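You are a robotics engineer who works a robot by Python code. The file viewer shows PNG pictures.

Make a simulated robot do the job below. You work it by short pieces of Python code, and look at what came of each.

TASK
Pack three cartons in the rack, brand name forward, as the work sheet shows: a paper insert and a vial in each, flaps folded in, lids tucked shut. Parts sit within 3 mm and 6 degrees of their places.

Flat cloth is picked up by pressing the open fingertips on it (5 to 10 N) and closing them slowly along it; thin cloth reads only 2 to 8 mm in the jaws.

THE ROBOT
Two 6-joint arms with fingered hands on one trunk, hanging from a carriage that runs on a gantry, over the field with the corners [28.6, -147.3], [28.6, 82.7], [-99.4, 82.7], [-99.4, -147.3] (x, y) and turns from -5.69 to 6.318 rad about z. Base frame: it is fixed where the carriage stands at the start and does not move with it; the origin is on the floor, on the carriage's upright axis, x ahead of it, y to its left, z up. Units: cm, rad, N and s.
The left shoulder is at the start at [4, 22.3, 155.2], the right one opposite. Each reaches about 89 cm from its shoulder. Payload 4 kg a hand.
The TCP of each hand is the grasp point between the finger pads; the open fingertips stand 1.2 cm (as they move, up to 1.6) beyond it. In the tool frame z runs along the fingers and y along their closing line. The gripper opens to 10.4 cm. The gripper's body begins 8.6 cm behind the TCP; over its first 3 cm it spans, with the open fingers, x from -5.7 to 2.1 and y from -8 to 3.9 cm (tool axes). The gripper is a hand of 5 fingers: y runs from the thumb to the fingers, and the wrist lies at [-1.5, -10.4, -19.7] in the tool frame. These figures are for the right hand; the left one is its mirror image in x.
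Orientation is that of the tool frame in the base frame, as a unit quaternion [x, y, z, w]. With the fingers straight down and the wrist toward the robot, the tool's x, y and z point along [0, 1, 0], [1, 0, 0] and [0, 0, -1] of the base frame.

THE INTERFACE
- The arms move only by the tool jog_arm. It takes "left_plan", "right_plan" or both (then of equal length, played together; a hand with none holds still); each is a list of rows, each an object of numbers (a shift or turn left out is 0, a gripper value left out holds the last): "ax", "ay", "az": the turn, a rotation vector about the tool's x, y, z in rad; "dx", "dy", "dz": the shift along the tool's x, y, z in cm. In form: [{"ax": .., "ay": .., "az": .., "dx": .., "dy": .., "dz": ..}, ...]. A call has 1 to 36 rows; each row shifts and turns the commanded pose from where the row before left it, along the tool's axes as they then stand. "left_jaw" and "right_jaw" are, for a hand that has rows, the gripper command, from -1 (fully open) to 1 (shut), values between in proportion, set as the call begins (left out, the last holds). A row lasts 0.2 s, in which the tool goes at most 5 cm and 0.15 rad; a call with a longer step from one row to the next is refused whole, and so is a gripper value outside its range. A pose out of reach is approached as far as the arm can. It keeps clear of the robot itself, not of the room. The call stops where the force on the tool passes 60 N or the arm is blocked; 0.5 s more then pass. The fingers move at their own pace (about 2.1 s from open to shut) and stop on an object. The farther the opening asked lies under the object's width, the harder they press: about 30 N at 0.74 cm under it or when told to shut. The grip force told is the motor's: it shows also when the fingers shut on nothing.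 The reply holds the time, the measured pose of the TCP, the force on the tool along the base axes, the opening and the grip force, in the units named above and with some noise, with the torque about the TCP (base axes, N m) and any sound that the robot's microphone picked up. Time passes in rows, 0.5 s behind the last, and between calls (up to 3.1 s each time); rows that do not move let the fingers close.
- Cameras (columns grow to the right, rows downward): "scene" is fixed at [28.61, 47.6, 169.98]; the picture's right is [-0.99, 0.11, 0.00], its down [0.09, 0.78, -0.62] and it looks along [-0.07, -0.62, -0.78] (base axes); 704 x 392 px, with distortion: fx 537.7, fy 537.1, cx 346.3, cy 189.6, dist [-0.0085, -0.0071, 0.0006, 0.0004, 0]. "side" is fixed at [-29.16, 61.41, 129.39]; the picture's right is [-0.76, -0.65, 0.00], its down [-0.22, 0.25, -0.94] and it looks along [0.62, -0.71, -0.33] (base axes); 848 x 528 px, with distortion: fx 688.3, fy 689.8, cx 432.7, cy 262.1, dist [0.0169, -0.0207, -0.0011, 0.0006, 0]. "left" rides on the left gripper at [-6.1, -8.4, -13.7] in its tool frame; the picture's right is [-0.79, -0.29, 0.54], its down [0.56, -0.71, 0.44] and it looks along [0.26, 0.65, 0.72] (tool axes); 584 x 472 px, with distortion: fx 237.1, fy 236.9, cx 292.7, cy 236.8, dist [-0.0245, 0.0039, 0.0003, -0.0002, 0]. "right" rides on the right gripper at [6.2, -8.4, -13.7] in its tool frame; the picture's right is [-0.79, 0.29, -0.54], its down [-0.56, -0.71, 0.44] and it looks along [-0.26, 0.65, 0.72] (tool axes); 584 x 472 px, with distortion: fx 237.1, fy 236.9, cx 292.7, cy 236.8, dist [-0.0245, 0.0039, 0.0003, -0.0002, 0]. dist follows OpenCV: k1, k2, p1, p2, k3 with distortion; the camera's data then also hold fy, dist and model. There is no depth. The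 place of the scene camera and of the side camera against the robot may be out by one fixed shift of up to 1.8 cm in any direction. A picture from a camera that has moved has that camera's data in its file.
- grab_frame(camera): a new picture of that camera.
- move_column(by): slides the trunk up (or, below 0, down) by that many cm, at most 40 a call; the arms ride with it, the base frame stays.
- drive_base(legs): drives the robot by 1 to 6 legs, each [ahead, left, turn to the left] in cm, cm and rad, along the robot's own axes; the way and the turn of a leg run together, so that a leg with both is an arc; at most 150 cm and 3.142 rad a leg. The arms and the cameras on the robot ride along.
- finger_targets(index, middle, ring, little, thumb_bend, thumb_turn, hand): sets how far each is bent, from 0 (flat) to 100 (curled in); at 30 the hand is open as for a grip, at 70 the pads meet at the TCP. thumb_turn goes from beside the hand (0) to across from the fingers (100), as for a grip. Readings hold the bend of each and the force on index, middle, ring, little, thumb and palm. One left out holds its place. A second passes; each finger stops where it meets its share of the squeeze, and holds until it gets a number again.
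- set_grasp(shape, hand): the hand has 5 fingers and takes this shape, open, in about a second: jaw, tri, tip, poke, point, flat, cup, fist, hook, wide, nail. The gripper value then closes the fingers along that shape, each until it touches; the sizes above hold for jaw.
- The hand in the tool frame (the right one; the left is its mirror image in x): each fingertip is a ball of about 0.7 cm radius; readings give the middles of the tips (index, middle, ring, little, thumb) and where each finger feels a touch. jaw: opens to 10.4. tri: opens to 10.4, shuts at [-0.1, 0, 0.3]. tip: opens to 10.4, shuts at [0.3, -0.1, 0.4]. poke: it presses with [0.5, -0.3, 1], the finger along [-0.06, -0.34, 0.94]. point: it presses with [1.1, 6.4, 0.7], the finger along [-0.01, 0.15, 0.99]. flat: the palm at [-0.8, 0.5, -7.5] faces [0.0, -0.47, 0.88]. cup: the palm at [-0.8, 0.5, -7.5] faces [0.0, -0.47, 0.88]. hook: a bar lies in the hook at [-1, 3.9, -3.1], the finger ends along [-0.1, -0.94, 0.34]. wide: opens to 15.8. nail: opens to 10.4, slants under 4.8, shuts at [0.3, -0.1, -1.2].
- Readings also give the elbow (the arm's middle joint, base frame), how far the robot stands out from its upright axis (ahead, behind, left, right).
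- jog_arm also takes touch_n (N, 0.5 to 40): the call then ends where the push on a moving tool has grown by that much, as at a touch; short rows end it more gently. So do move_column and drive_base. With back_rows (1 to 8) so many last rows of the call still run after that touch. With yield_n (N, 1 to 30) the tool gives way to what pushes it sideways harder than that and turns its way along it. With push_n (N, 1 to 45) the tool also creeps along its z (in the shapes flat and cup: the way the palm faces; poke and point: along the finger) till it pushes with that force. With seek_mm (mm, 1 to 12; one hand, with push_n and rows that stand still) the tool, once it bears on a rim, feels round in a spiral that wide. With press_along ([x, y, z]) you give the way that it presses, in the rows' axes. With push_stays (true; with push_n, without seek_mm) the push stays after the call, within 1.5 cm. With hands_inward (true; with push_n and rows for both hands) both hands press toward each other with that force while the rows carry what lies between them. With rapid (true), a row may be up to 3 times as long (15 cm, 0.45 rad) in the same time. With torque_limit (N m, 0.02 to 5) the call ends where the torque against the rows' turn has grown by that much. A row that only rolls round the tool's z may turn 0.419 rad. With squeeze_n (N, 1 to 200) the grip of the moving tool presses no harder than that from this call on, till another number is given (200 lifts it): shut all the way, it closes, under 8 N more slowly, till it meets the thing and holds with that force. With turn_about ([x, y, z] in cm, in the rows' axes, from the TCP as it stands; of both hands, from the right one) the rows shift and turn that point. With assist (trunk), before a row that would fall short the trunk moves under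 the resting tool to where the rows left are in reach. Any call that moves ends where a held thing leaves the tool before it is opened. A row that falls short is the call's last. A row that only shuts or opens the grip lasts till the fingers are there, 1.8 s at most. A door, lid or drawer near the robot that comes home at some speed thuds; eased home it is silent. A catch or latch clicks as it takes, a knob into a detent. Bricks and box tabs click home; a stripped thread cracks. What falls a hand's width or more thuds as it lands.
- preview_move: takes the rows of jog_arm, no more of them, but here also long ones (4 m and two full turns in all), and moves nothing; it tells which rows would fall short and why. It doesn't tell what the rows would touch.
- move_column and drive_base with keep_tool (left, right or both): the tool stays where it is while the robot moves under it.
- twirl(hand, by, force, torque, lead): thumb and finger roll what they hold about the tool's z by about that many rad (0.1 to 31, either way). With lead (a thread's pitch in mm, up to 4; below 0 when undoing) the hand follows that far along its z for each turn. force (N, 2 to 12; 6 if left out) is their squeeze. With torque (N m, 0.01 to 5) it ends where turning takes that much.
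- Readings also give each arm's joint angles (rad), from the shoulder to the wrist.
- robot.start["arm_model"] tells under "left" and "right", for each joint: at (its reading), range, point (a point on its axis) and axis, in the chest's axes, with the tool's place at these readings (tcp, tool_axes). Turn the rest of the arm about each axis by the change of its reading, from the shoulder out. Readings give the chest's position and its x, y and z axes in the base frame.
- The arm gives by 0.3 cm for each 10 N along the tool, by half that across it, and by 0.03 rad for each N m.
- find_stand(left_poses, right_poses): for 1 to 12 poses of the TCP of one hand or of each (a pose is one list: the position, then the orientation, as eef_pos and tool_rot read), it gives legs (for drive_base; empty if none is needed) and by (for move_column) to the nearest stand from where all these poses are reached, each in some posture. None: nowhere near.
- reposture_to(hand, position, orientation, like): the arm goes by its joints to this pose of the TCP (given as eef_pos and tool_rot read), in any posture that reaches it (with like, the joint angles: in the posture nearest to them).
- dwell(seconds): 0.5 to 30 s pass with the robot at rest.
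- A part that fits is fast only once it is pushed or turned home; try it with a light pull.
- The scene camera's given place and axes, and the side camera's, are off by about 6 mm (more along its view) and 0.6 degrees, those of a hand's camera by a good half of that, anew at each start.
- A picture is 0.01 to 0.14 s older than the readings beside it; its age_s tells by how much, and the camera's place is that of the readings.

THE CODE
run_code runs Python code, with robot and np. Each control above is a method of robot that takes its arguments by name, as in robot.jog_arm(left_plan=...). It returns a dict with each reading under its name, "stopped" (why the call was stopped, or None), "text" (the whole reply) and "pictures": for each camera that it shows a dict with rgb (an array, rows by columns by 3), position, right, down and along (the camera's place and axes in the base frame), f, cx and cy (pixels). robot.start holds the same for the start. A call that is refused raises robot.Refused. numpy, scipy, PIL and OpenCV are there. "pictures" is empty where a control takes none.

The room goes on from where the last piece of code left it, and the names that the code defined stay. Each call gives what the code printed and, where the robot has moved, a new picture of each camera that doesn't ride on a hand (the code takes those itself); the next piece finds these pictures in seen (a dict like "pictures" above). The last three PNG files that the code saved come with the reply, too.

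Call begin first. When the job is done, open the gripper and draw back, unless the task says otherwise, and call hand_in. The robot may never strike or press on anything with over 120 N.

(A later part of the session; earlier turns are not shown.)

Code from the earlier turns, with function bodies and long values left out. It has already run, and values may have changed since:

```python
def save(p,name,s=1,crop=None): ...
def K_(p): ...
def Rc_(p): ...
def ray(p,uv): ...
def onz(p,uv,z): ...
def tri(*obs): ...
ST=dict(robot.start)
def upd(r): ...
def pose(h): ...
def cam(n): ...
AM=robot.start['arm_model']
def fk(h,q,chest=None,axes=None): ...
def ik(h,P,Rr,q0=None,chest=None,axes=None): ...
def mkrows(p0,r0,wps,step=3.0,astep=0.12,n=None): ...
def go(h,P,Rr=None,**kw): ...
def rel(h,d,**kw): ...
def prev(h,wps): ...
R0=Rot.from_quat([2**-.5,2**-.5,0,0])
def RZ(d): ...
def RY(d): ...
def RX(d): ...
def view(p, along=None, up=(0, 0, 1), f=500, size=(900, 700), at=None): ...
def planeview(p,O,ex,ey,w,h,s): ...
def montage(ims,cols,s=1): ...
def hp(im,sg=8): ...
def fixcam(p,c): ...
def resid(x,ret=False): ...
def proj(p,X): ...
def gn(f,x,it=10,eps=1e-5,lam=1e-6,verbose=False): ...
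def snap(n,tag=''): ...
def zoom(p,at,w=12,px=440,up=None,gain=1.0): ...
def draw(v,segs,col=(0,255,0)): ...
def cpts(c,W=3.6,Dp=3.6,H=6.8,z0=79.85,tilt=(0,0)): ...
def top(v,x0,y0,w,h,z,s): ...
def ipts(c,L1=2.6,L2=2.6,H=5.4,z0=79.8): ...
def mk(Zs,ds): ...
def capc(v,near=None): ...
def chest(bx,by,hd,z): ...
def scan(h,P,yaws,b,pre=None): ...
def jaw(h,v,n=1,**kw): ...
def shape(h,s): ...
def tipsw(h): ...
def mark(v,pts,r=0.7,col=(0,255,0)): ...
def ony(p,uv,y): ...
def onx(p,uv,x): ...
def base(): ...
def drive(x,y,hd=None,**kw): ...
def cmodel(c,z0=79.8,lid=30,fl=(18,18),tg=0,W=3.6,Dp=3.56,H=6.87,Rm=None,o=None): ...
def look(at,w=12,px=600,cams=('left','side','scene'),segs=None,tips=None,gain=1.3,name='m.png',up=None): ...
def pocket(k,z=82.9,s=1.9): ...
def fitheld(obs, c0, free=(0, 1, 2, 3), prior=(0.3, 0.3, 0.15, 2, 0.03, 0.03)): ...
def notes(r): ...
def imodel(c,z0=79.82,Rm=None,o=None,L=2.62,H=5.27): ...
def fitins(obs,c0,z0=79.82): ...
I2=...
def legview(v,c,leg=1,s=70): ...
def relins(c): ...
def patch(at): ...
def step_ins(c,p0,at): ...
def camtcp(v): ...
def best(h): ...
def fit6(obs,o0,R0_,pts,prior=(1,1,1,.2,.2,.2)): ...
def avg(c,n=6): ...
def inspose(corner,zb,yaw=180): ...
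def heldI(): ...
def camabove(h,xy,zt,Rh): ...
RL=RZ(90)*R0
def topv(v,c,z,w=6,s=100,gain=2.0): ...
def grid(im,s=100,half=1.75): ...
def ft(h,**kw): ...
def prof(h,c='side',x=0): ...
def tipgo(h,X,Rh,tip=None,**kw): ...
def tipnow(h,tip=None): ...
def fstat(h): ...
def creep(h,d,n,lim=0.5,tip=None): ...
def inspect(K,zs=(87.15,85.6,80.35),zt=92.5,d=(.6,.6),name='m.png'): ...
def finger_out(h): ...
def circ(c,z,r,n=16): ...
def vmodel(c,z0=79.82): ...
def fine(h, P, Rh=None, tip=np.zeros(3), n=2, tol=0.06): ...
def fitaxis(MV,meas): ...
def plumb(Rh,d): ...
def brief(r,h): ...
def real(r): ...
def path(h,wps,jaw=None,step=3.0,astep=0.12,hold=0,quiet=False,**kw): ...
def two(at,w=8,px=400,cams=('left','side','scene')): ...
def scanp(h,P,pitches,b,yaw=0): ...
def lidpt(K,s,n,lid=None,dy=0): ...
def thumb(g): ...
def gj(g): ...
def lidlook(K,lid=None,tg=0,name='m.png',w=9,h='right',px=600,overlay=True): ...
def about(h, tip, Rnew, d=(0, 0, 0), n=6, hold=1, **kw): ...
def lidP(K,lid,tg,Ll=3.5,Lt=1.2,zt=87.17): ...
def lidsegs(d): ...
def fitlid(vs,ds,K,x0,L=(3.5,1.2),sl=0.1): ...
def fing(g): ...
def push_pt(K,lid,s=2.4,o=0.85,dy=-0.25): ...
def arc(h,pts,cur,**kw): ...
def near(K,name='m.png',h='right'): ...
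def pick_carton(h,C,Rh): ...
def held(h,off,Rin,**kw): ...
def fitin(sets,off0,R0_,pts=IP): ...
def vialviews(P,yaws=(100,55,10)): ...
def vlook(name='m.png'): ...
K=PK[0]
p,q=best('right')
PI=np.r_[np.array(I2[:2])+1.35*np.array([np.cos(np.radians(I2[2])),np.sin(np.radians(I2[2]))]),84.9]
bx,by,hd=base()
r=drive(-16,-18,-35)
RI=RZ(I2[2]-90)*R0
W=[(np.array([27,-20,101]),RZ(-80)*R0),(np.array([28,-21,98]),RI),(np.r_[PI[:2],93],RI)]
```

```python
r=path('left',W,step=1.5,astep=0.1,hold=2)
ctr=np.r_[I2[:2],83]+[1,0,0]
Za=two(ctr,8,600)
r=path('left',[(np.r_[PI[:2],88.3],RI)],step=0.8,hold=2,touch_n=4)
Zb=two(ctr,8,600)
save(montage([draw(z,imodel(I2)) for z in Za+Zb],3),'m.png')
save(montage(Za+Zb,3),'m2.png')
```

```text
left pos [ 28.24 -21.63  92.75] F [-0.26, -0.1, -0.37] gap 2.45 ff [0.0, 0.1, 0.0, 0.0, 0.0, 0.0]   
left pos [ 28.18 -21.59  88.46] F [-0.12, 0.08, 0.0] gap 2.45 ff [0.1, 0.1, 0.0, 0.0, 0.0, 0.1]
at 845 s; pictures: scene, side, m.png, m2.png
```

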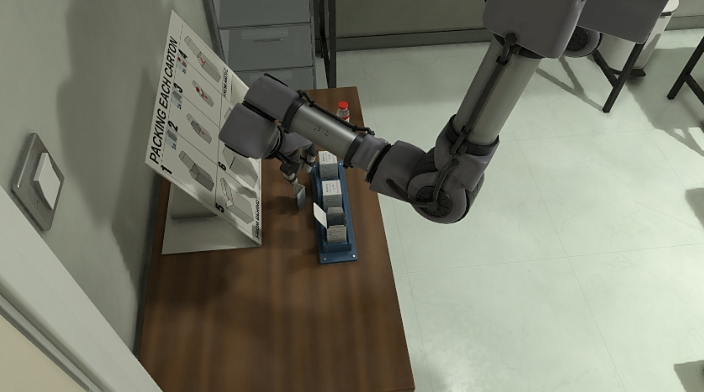

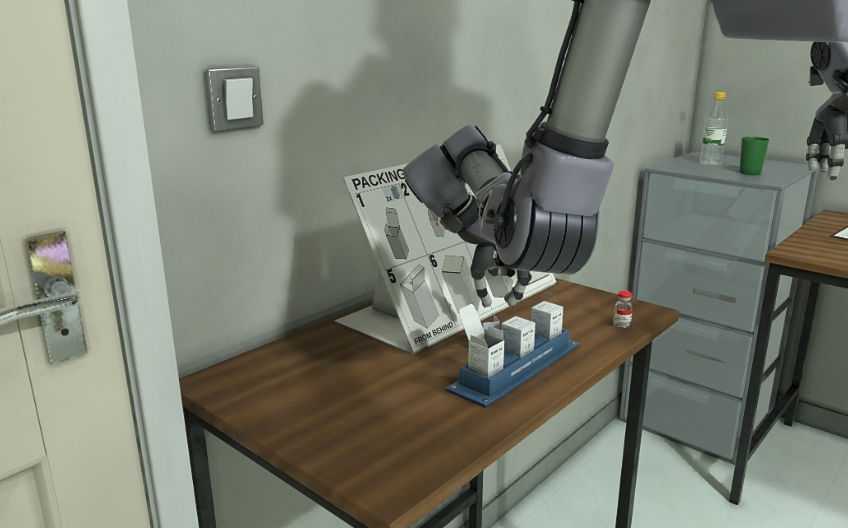

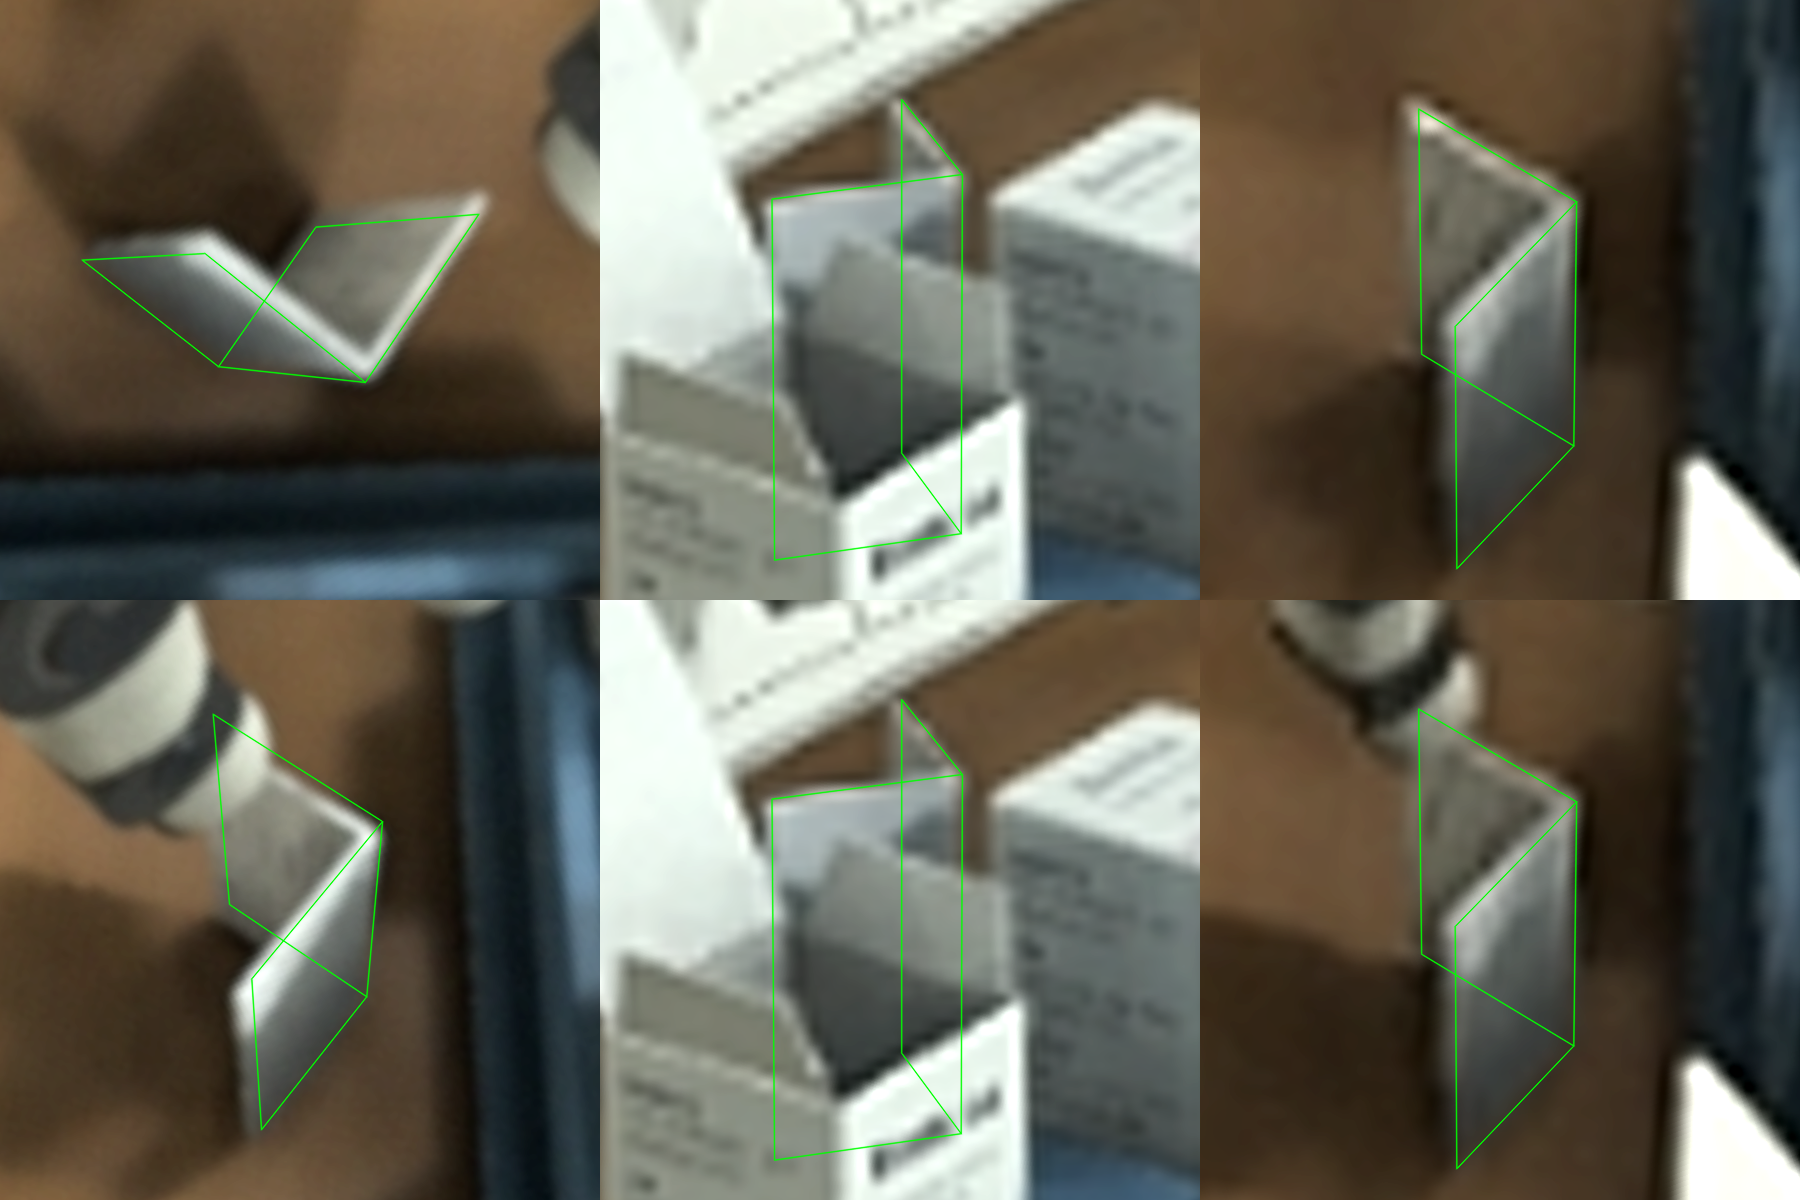

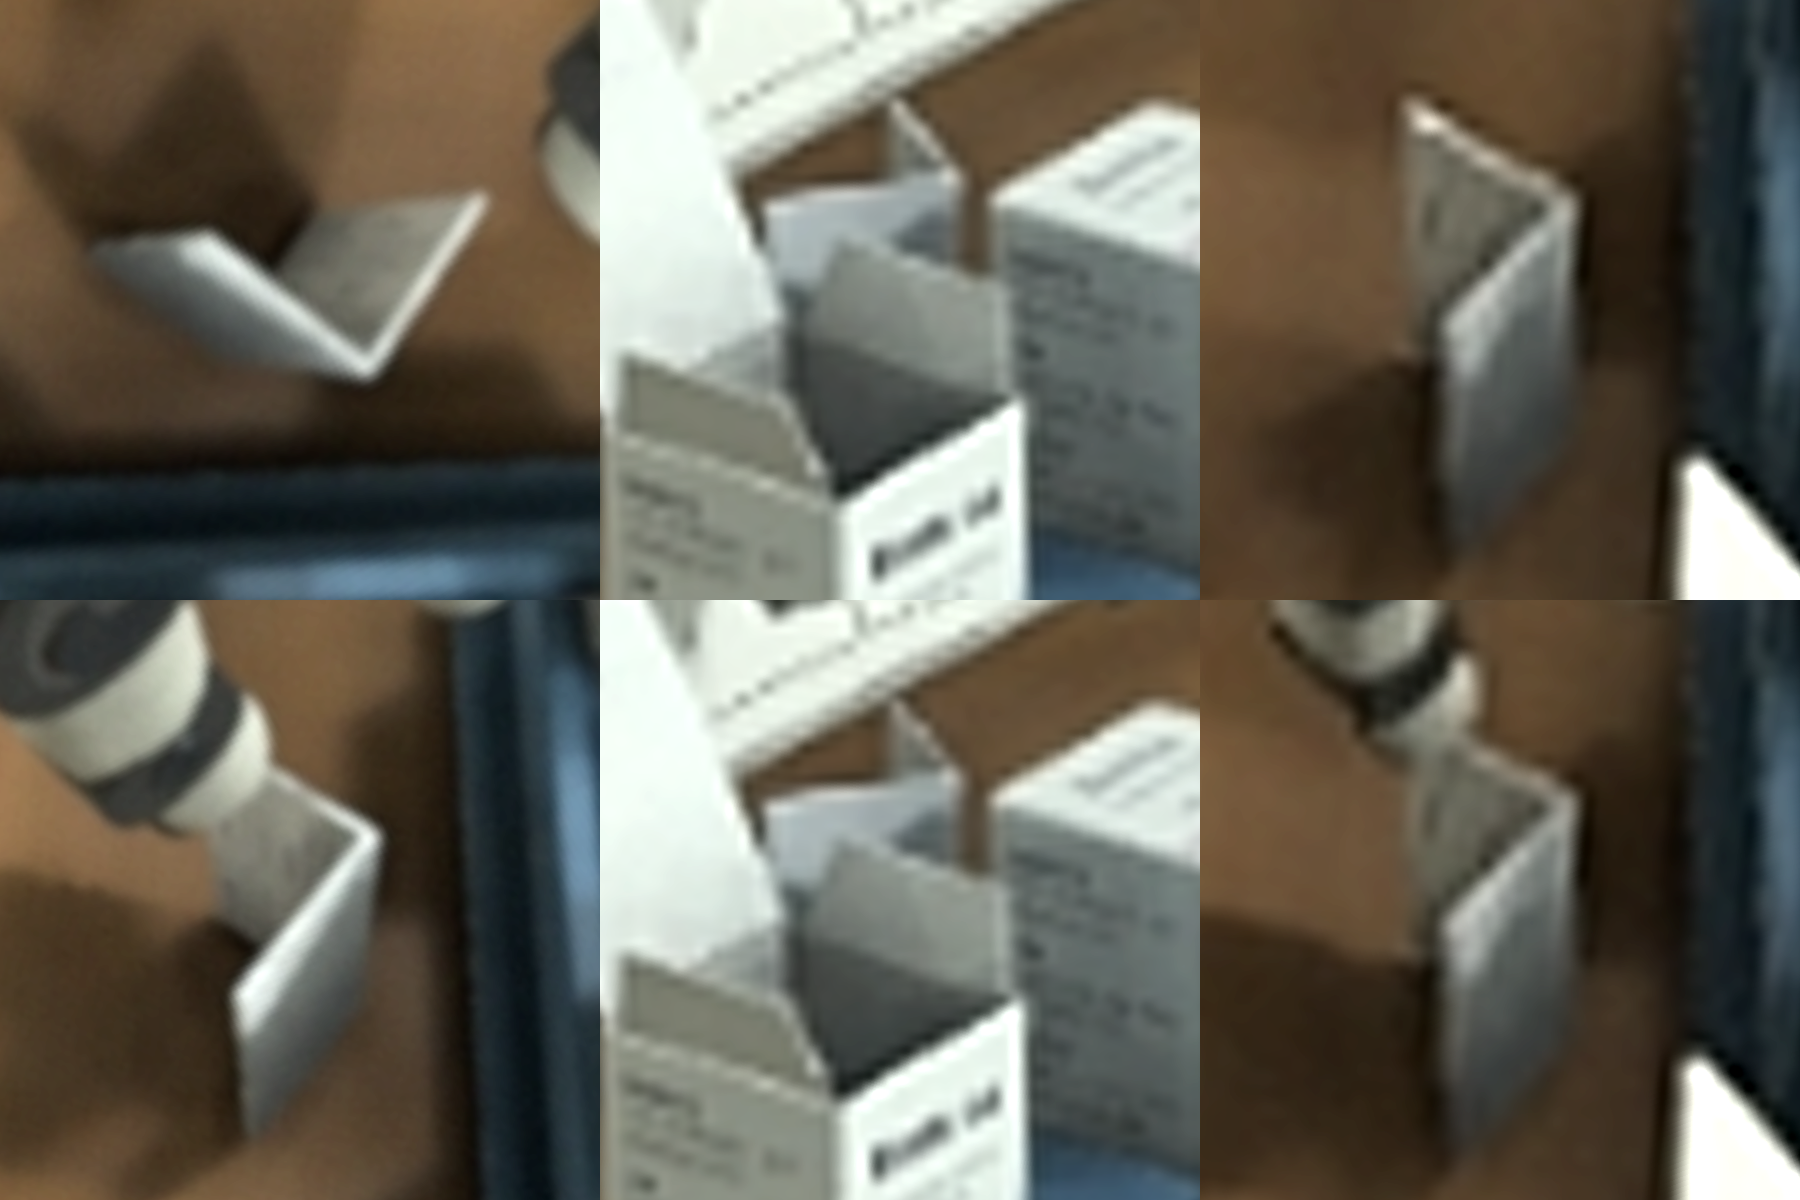

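```python
obs=mk([Za[0],Zb[0],Zb[1],Za[2]],[{'ct':(371,378),'2t':(208,237),'1t':(486,198),'2b':(90,250)},
 {'ct':(381,238),'2t':(240,393),'2b':(253,535)},
 {'1t':(295,103),'ct':(357,178),'2t':(168,205)},
 {'1t':(211,102),'ct':(376,200),'2t':(248,322)}])
I2=fitins(obs,np.array(I2))
u=np.array([np.cos(np.radians(I2[2])),np.sin(np.radians(I2[2]))])
PI=np.r_[I2[:2]+1.45*u,84.9];RI=RZ(I2[2]-90)*R0
r=go('left',np.r_[PI[:2],87.3],RI,step=0.5,hold=2,quiet=True);print(fine('left',np.r_[PI[:2],87.3]))
relins(I2);p,q=best('left');print(RZ(I2[2]).inv().apply(p-np.r_[I2[:2],85.09]))
ims=[]
for i in range(4):
    r=rel('left',[0,0,-0.39],step=0.2,hold=0,quiet=True)
    print(pose('left')[0],ST['left_finger forces'])
    ims.append(draw(zoom(snap('left'),ctr+[0,0,.5],8,450,gain=1.4),imodel(I2)))
    if fstat('left')>0.35: break
relins(I2);p,q=best('left');print(RZ(I2[2]).inv().apply(p-np.r_[I2[:2],85.09]))
ims+=[draw(zoom(snap(c),ctr+[0,0,1.5],9,450,gain=1.3),imodel(I2)) for c in('side','scene')]
save(montage(ims,3),'m.png')
```

```text
insert [ 27.29 -20.9  -37.44] 0.06620332230688372
[-0.    0.15 -0.06]
tips in insert frame [[0.71, -1.89, 1.77], [2.46, -1.9, 1.74], [1.37, 2.09, 1.9]]
[1.5  0.01 2.08]
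[ 28.53 -21.7   86.88] [0.1, 0.1, 0.0, 0.1, 0.1, 0.0]
[ 28.52 -21.65  86.46] [0.1, 0.1, 0.0, 0.0, 0.1, 0.1]
[ 28.43 -21.59  86.21] [0.0, 0.0, 0.0, 0.1, 0.0, 0.0]
[ 28.41 -21.69  85.76] [0.0, 0.0, 0.1, 0.0, 0.0, 0.0]
tips in insert frame [[0.61, -1.88, 0.24], [2.36, -1.88, 0.22], [1.27, 2.11, 0.37]]
[ 1.38 -0.02  0.66]
at 850 s; pictures: scene, side, m.png
```

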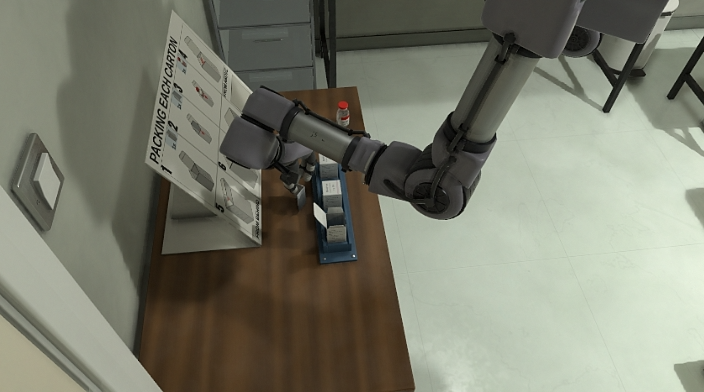

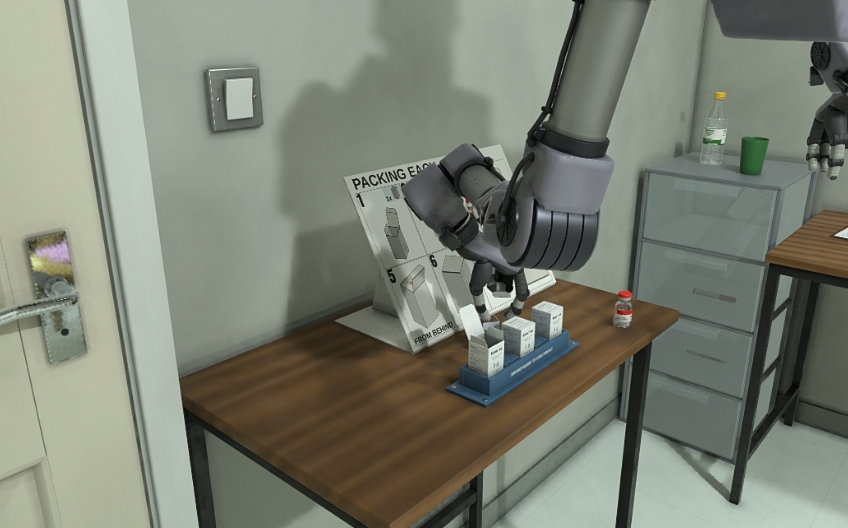

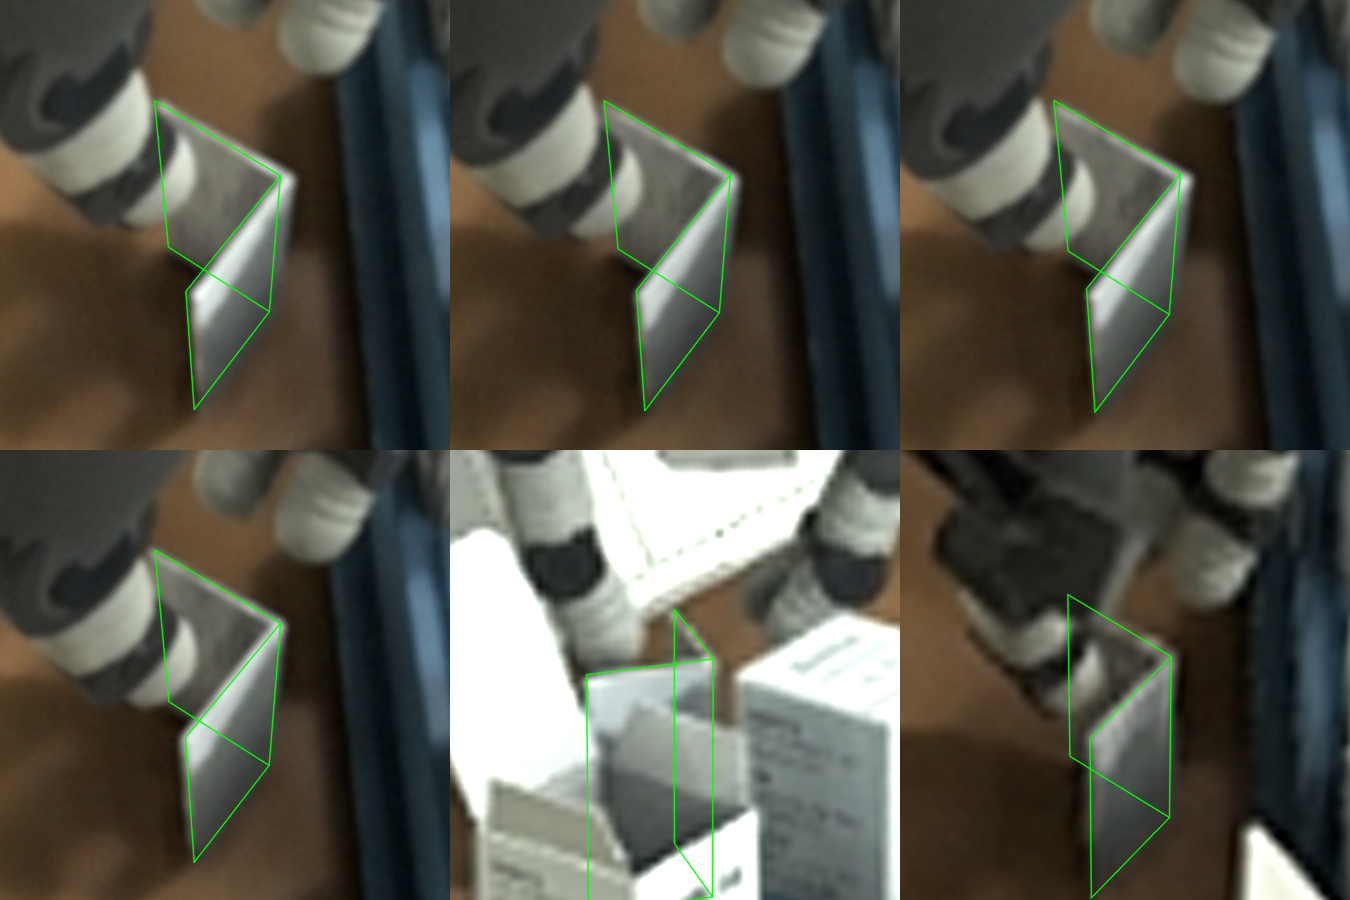

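```python
ims=[]
r=rel('left',np.r_[0.05*u,-0.4],step=0.2,hold=0,quiet=True)
r=rel('left',[0,0,-0.38],step=0.2,hold=0,quiet=True);print(ST['left_finger forces'])
relins(I2);p,q=best('left');print(RZ(I2[2]).inv().apply(p-np.r_[I2[:2],85.09]))
ims.append(draw(zoom(snap('left'),ctr+[0,0,.5],8,450,gain=1.4),imodel(I2)))
for v in (.63,.71,.79,.87):
    jaw('left',v,2);print(v,ST['left_finger_gap'],ST['left_finger forces'])
    ims.append(draw(zoom(snap('left'),ctr+[0,0,.5],8,450,gain=1.4),imodel(I2)))
ims+=[draw(zoom(snap(c),ctr+[0,0,1.5],9,450,gain=1.3),imodel(I2)) for c in('scene',)]
save(montage(ims,3),'m.png');relins(I2)
```

```text
[0.1, 0.0, 0.1, 0.1, 0.1, 0.0]
tips in insert frame [[0.63, -1.8, -0.6], [2.38, -1.8, -0.63], [1.28, 2.19, -0.48]]
[ 1.55  0.05 -0.14]
0.63 2.07 [0.0, 0.0, 0.0, 0.1, 0.0, 0.1]
0.71 1.49 [0.1, 0.0, 0.0, 0.0, 0.0, 0.0]
0.79 1.23 [0.0, 0.1, 0.1, 0.1, 0.0, 0.0]
0.87 0.64 [0.0, 0.0, 0.0, 0.1, 0.0, 0.0]
tips in insert frame [[0.8, -0.86, -0.55], [2.42, -0.87, -0.46], [1.42, 1.19, -0.43]]
at 855 s; pictures: scene, side, m.png
```

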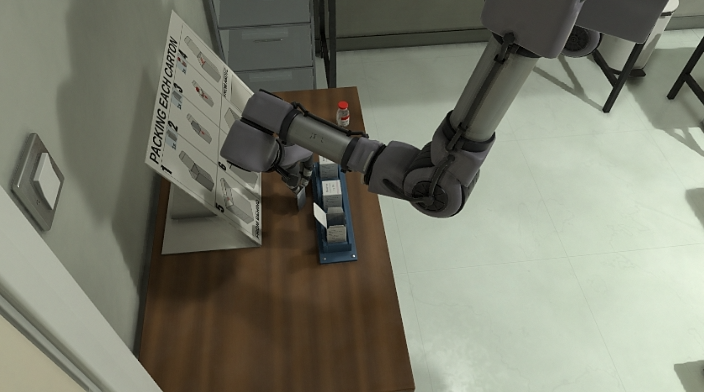

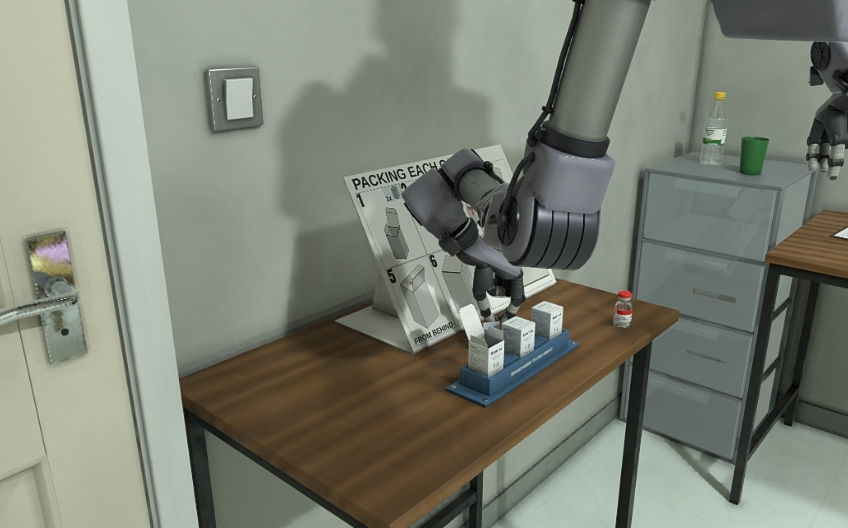

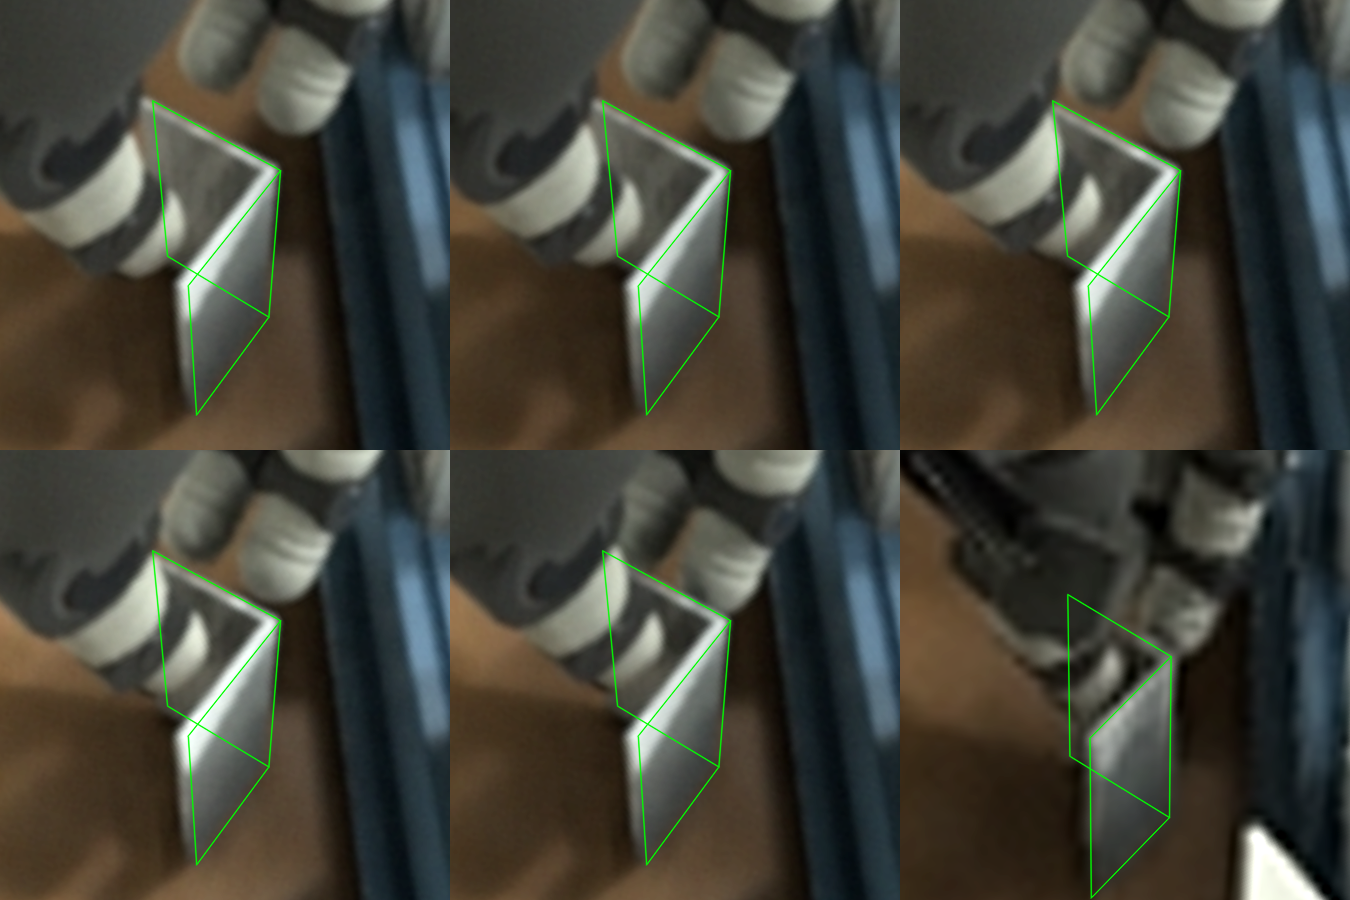

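```python
r=jaw('left',1,6,squeeze_n=3);brief(r,'left')
Zd=two(ctr+[0,0,.5],8,600)
pg,qg=best('left');offI=qg.inv().apply(np.r_[I2[:2],79.82]-pg);RinI=qg.inv()*RZ(I2[2]);print(offI,RinI.as_euler('ZYX',degrees=True))
if fstat('left')>1:
    r=rel('left',[0,0,2],step=0.4,hold=0,quiet=True)
    r=rel('left',[0,0,11],step=1.2,hold=2)
o,Rm=heldI()
Ze=two(o+Rm.apply([1,1,2.5]),8,600)
save(montage([draw(z,imodel(I2)) for z in Zd]+[draw(z,imodel(None,Rm=Rm,o=o)) for z in Ze],3),'m.png')
```

```text
left pos [ 28.47 -21.67  84.92] F [-0.1, -0.2, 0.25] gap 0.02 ff [1.7, 1.3, 0.1, 0.0, 2.9, 0.0]   [[-0.63, -0.01, 0.28], [0.94, 0.02, 0.45], None, None, [0.0, -0.12, 0.3]]
[-1.55  0.    5.15] [   0.34    0.23 -179.75]
left pos [ 28.54 -21.77  97.86] F [-0.53, 0.0, 0.14] gap 0.02 ff [1.9, 1.2, 0.1, 0.0, 3.2, 0.0]   [[-0.52, 0.09, 0.42], [0.97, 0.01, 0.34], None, None, [0.0, -0.07, 0.39]]
at 861 s; pictures: scene, side, m.png
```

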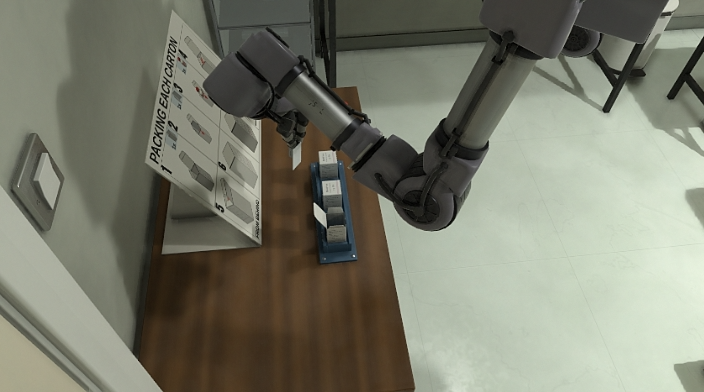

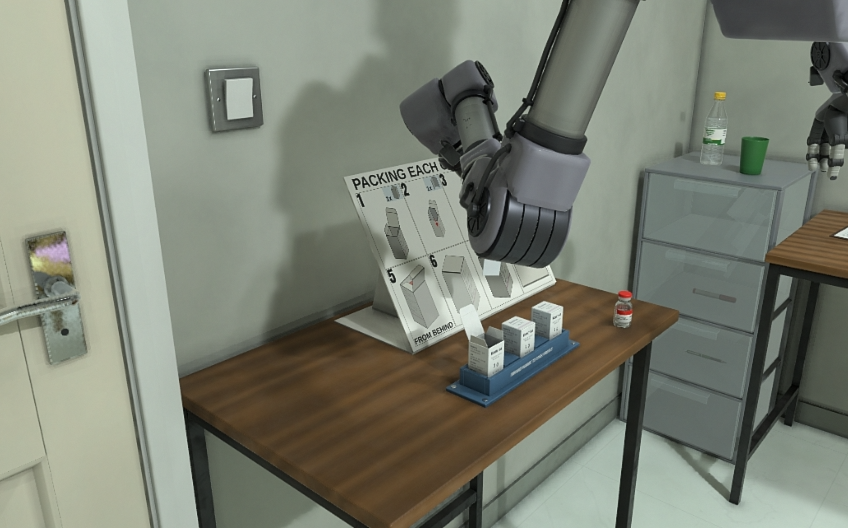

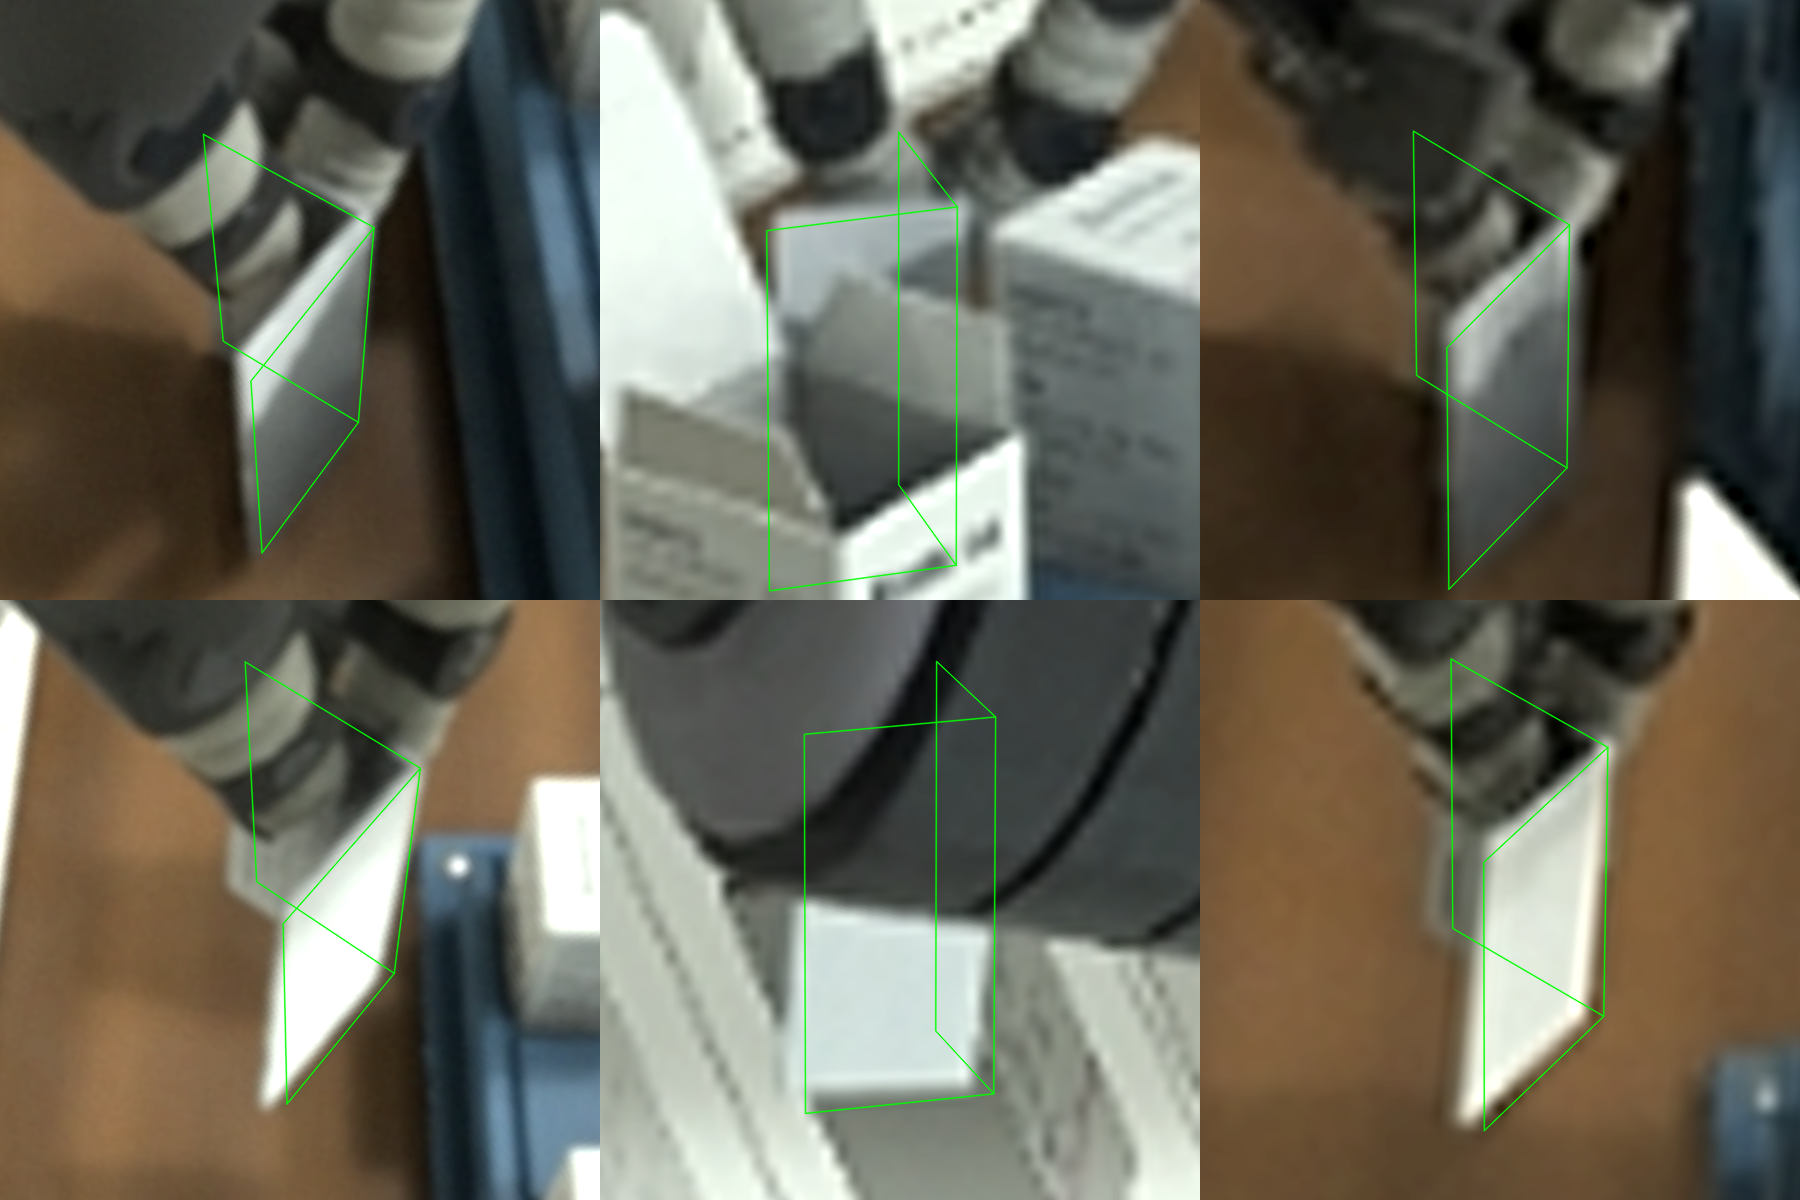

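```python
r=path('left',[(np.array([28,-20,100]),RZ(-80)*R0),(np.array([29,-17,101]),RZ(-35)*R0)],step=2,astep=0.1,hold=0,quiet=True)
r=upd(robot.move_column(by=147-ST['chest position'][2]))
r=drive(-20,K[1]-37,0)
print(pose('left')[0],pose('right')[0],ST['left_finger forces'])
r=path('left',[(np.array([20,-10,101]),R0),(np.array([20,-10,99]),RZ(45)*R0)],step=2,astep=0.1,hold=2)
o,Rm=heldI();hA=best('left');ZA=two(o+Rm.apply([1,1,2.5]),8,600);mA=imodel(None,Rm=Rm,o=o)
r=path('left',[(np.array([20,-10,99]),RL),(np.array([18,-9.5,97]),RL)],step=2,astep=0.1,hold=2)
o,Rm=heldI();hB=best('left');ZB=two(o+Rm.apply([1,1,2.5]),8,600);mB=imodel(None,Rm=Rm,o=o)
save(montage([draw(z,mA) for z in ZA]+[draw(z,mB) for z in ZB],3),'m.png')
save(montage(ZA+ZB,3),'m2.png')
```

```text
base [-19.94 -47.12  -0.3 ] None ['left_touch: [[-0.64, 0.0, 0.4], [1.08, 0.14, 0.36], -, -, [-0.01, -0.11, 0.29]]']
[ 16.23 -20.37 105.14] [ 14.76 -78.41 111.47] [2.3, 1.2, 0.1, 0.1, 3.4, 0.1]
left pos [20.06 -9.87 98.9 ] F [0.18, 0.35, -0.02] gap 0.02 ff [2.1, 1.0, 0.0, 0.1, 3.2, 0.0]   [[-0.57, 0.01, 0.46], [1.01, 0.03, 0.31], None, None, [-0.01, -0.11, 0.3]]
left pos [18.07 -9.47 96.99] F [0.19, -0.11, -0.3] gap 0.02 ff [1.7, 0.9, 0.1, 0.0, 2.7, 0.1]   [[-0.59, 0.03, 0.42], [0.95, 0.09, 0.39], None, None, [-0.03, -0.04, 0.32]]
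at 876 s; pictures: scene, side, m.png, m2.png
```

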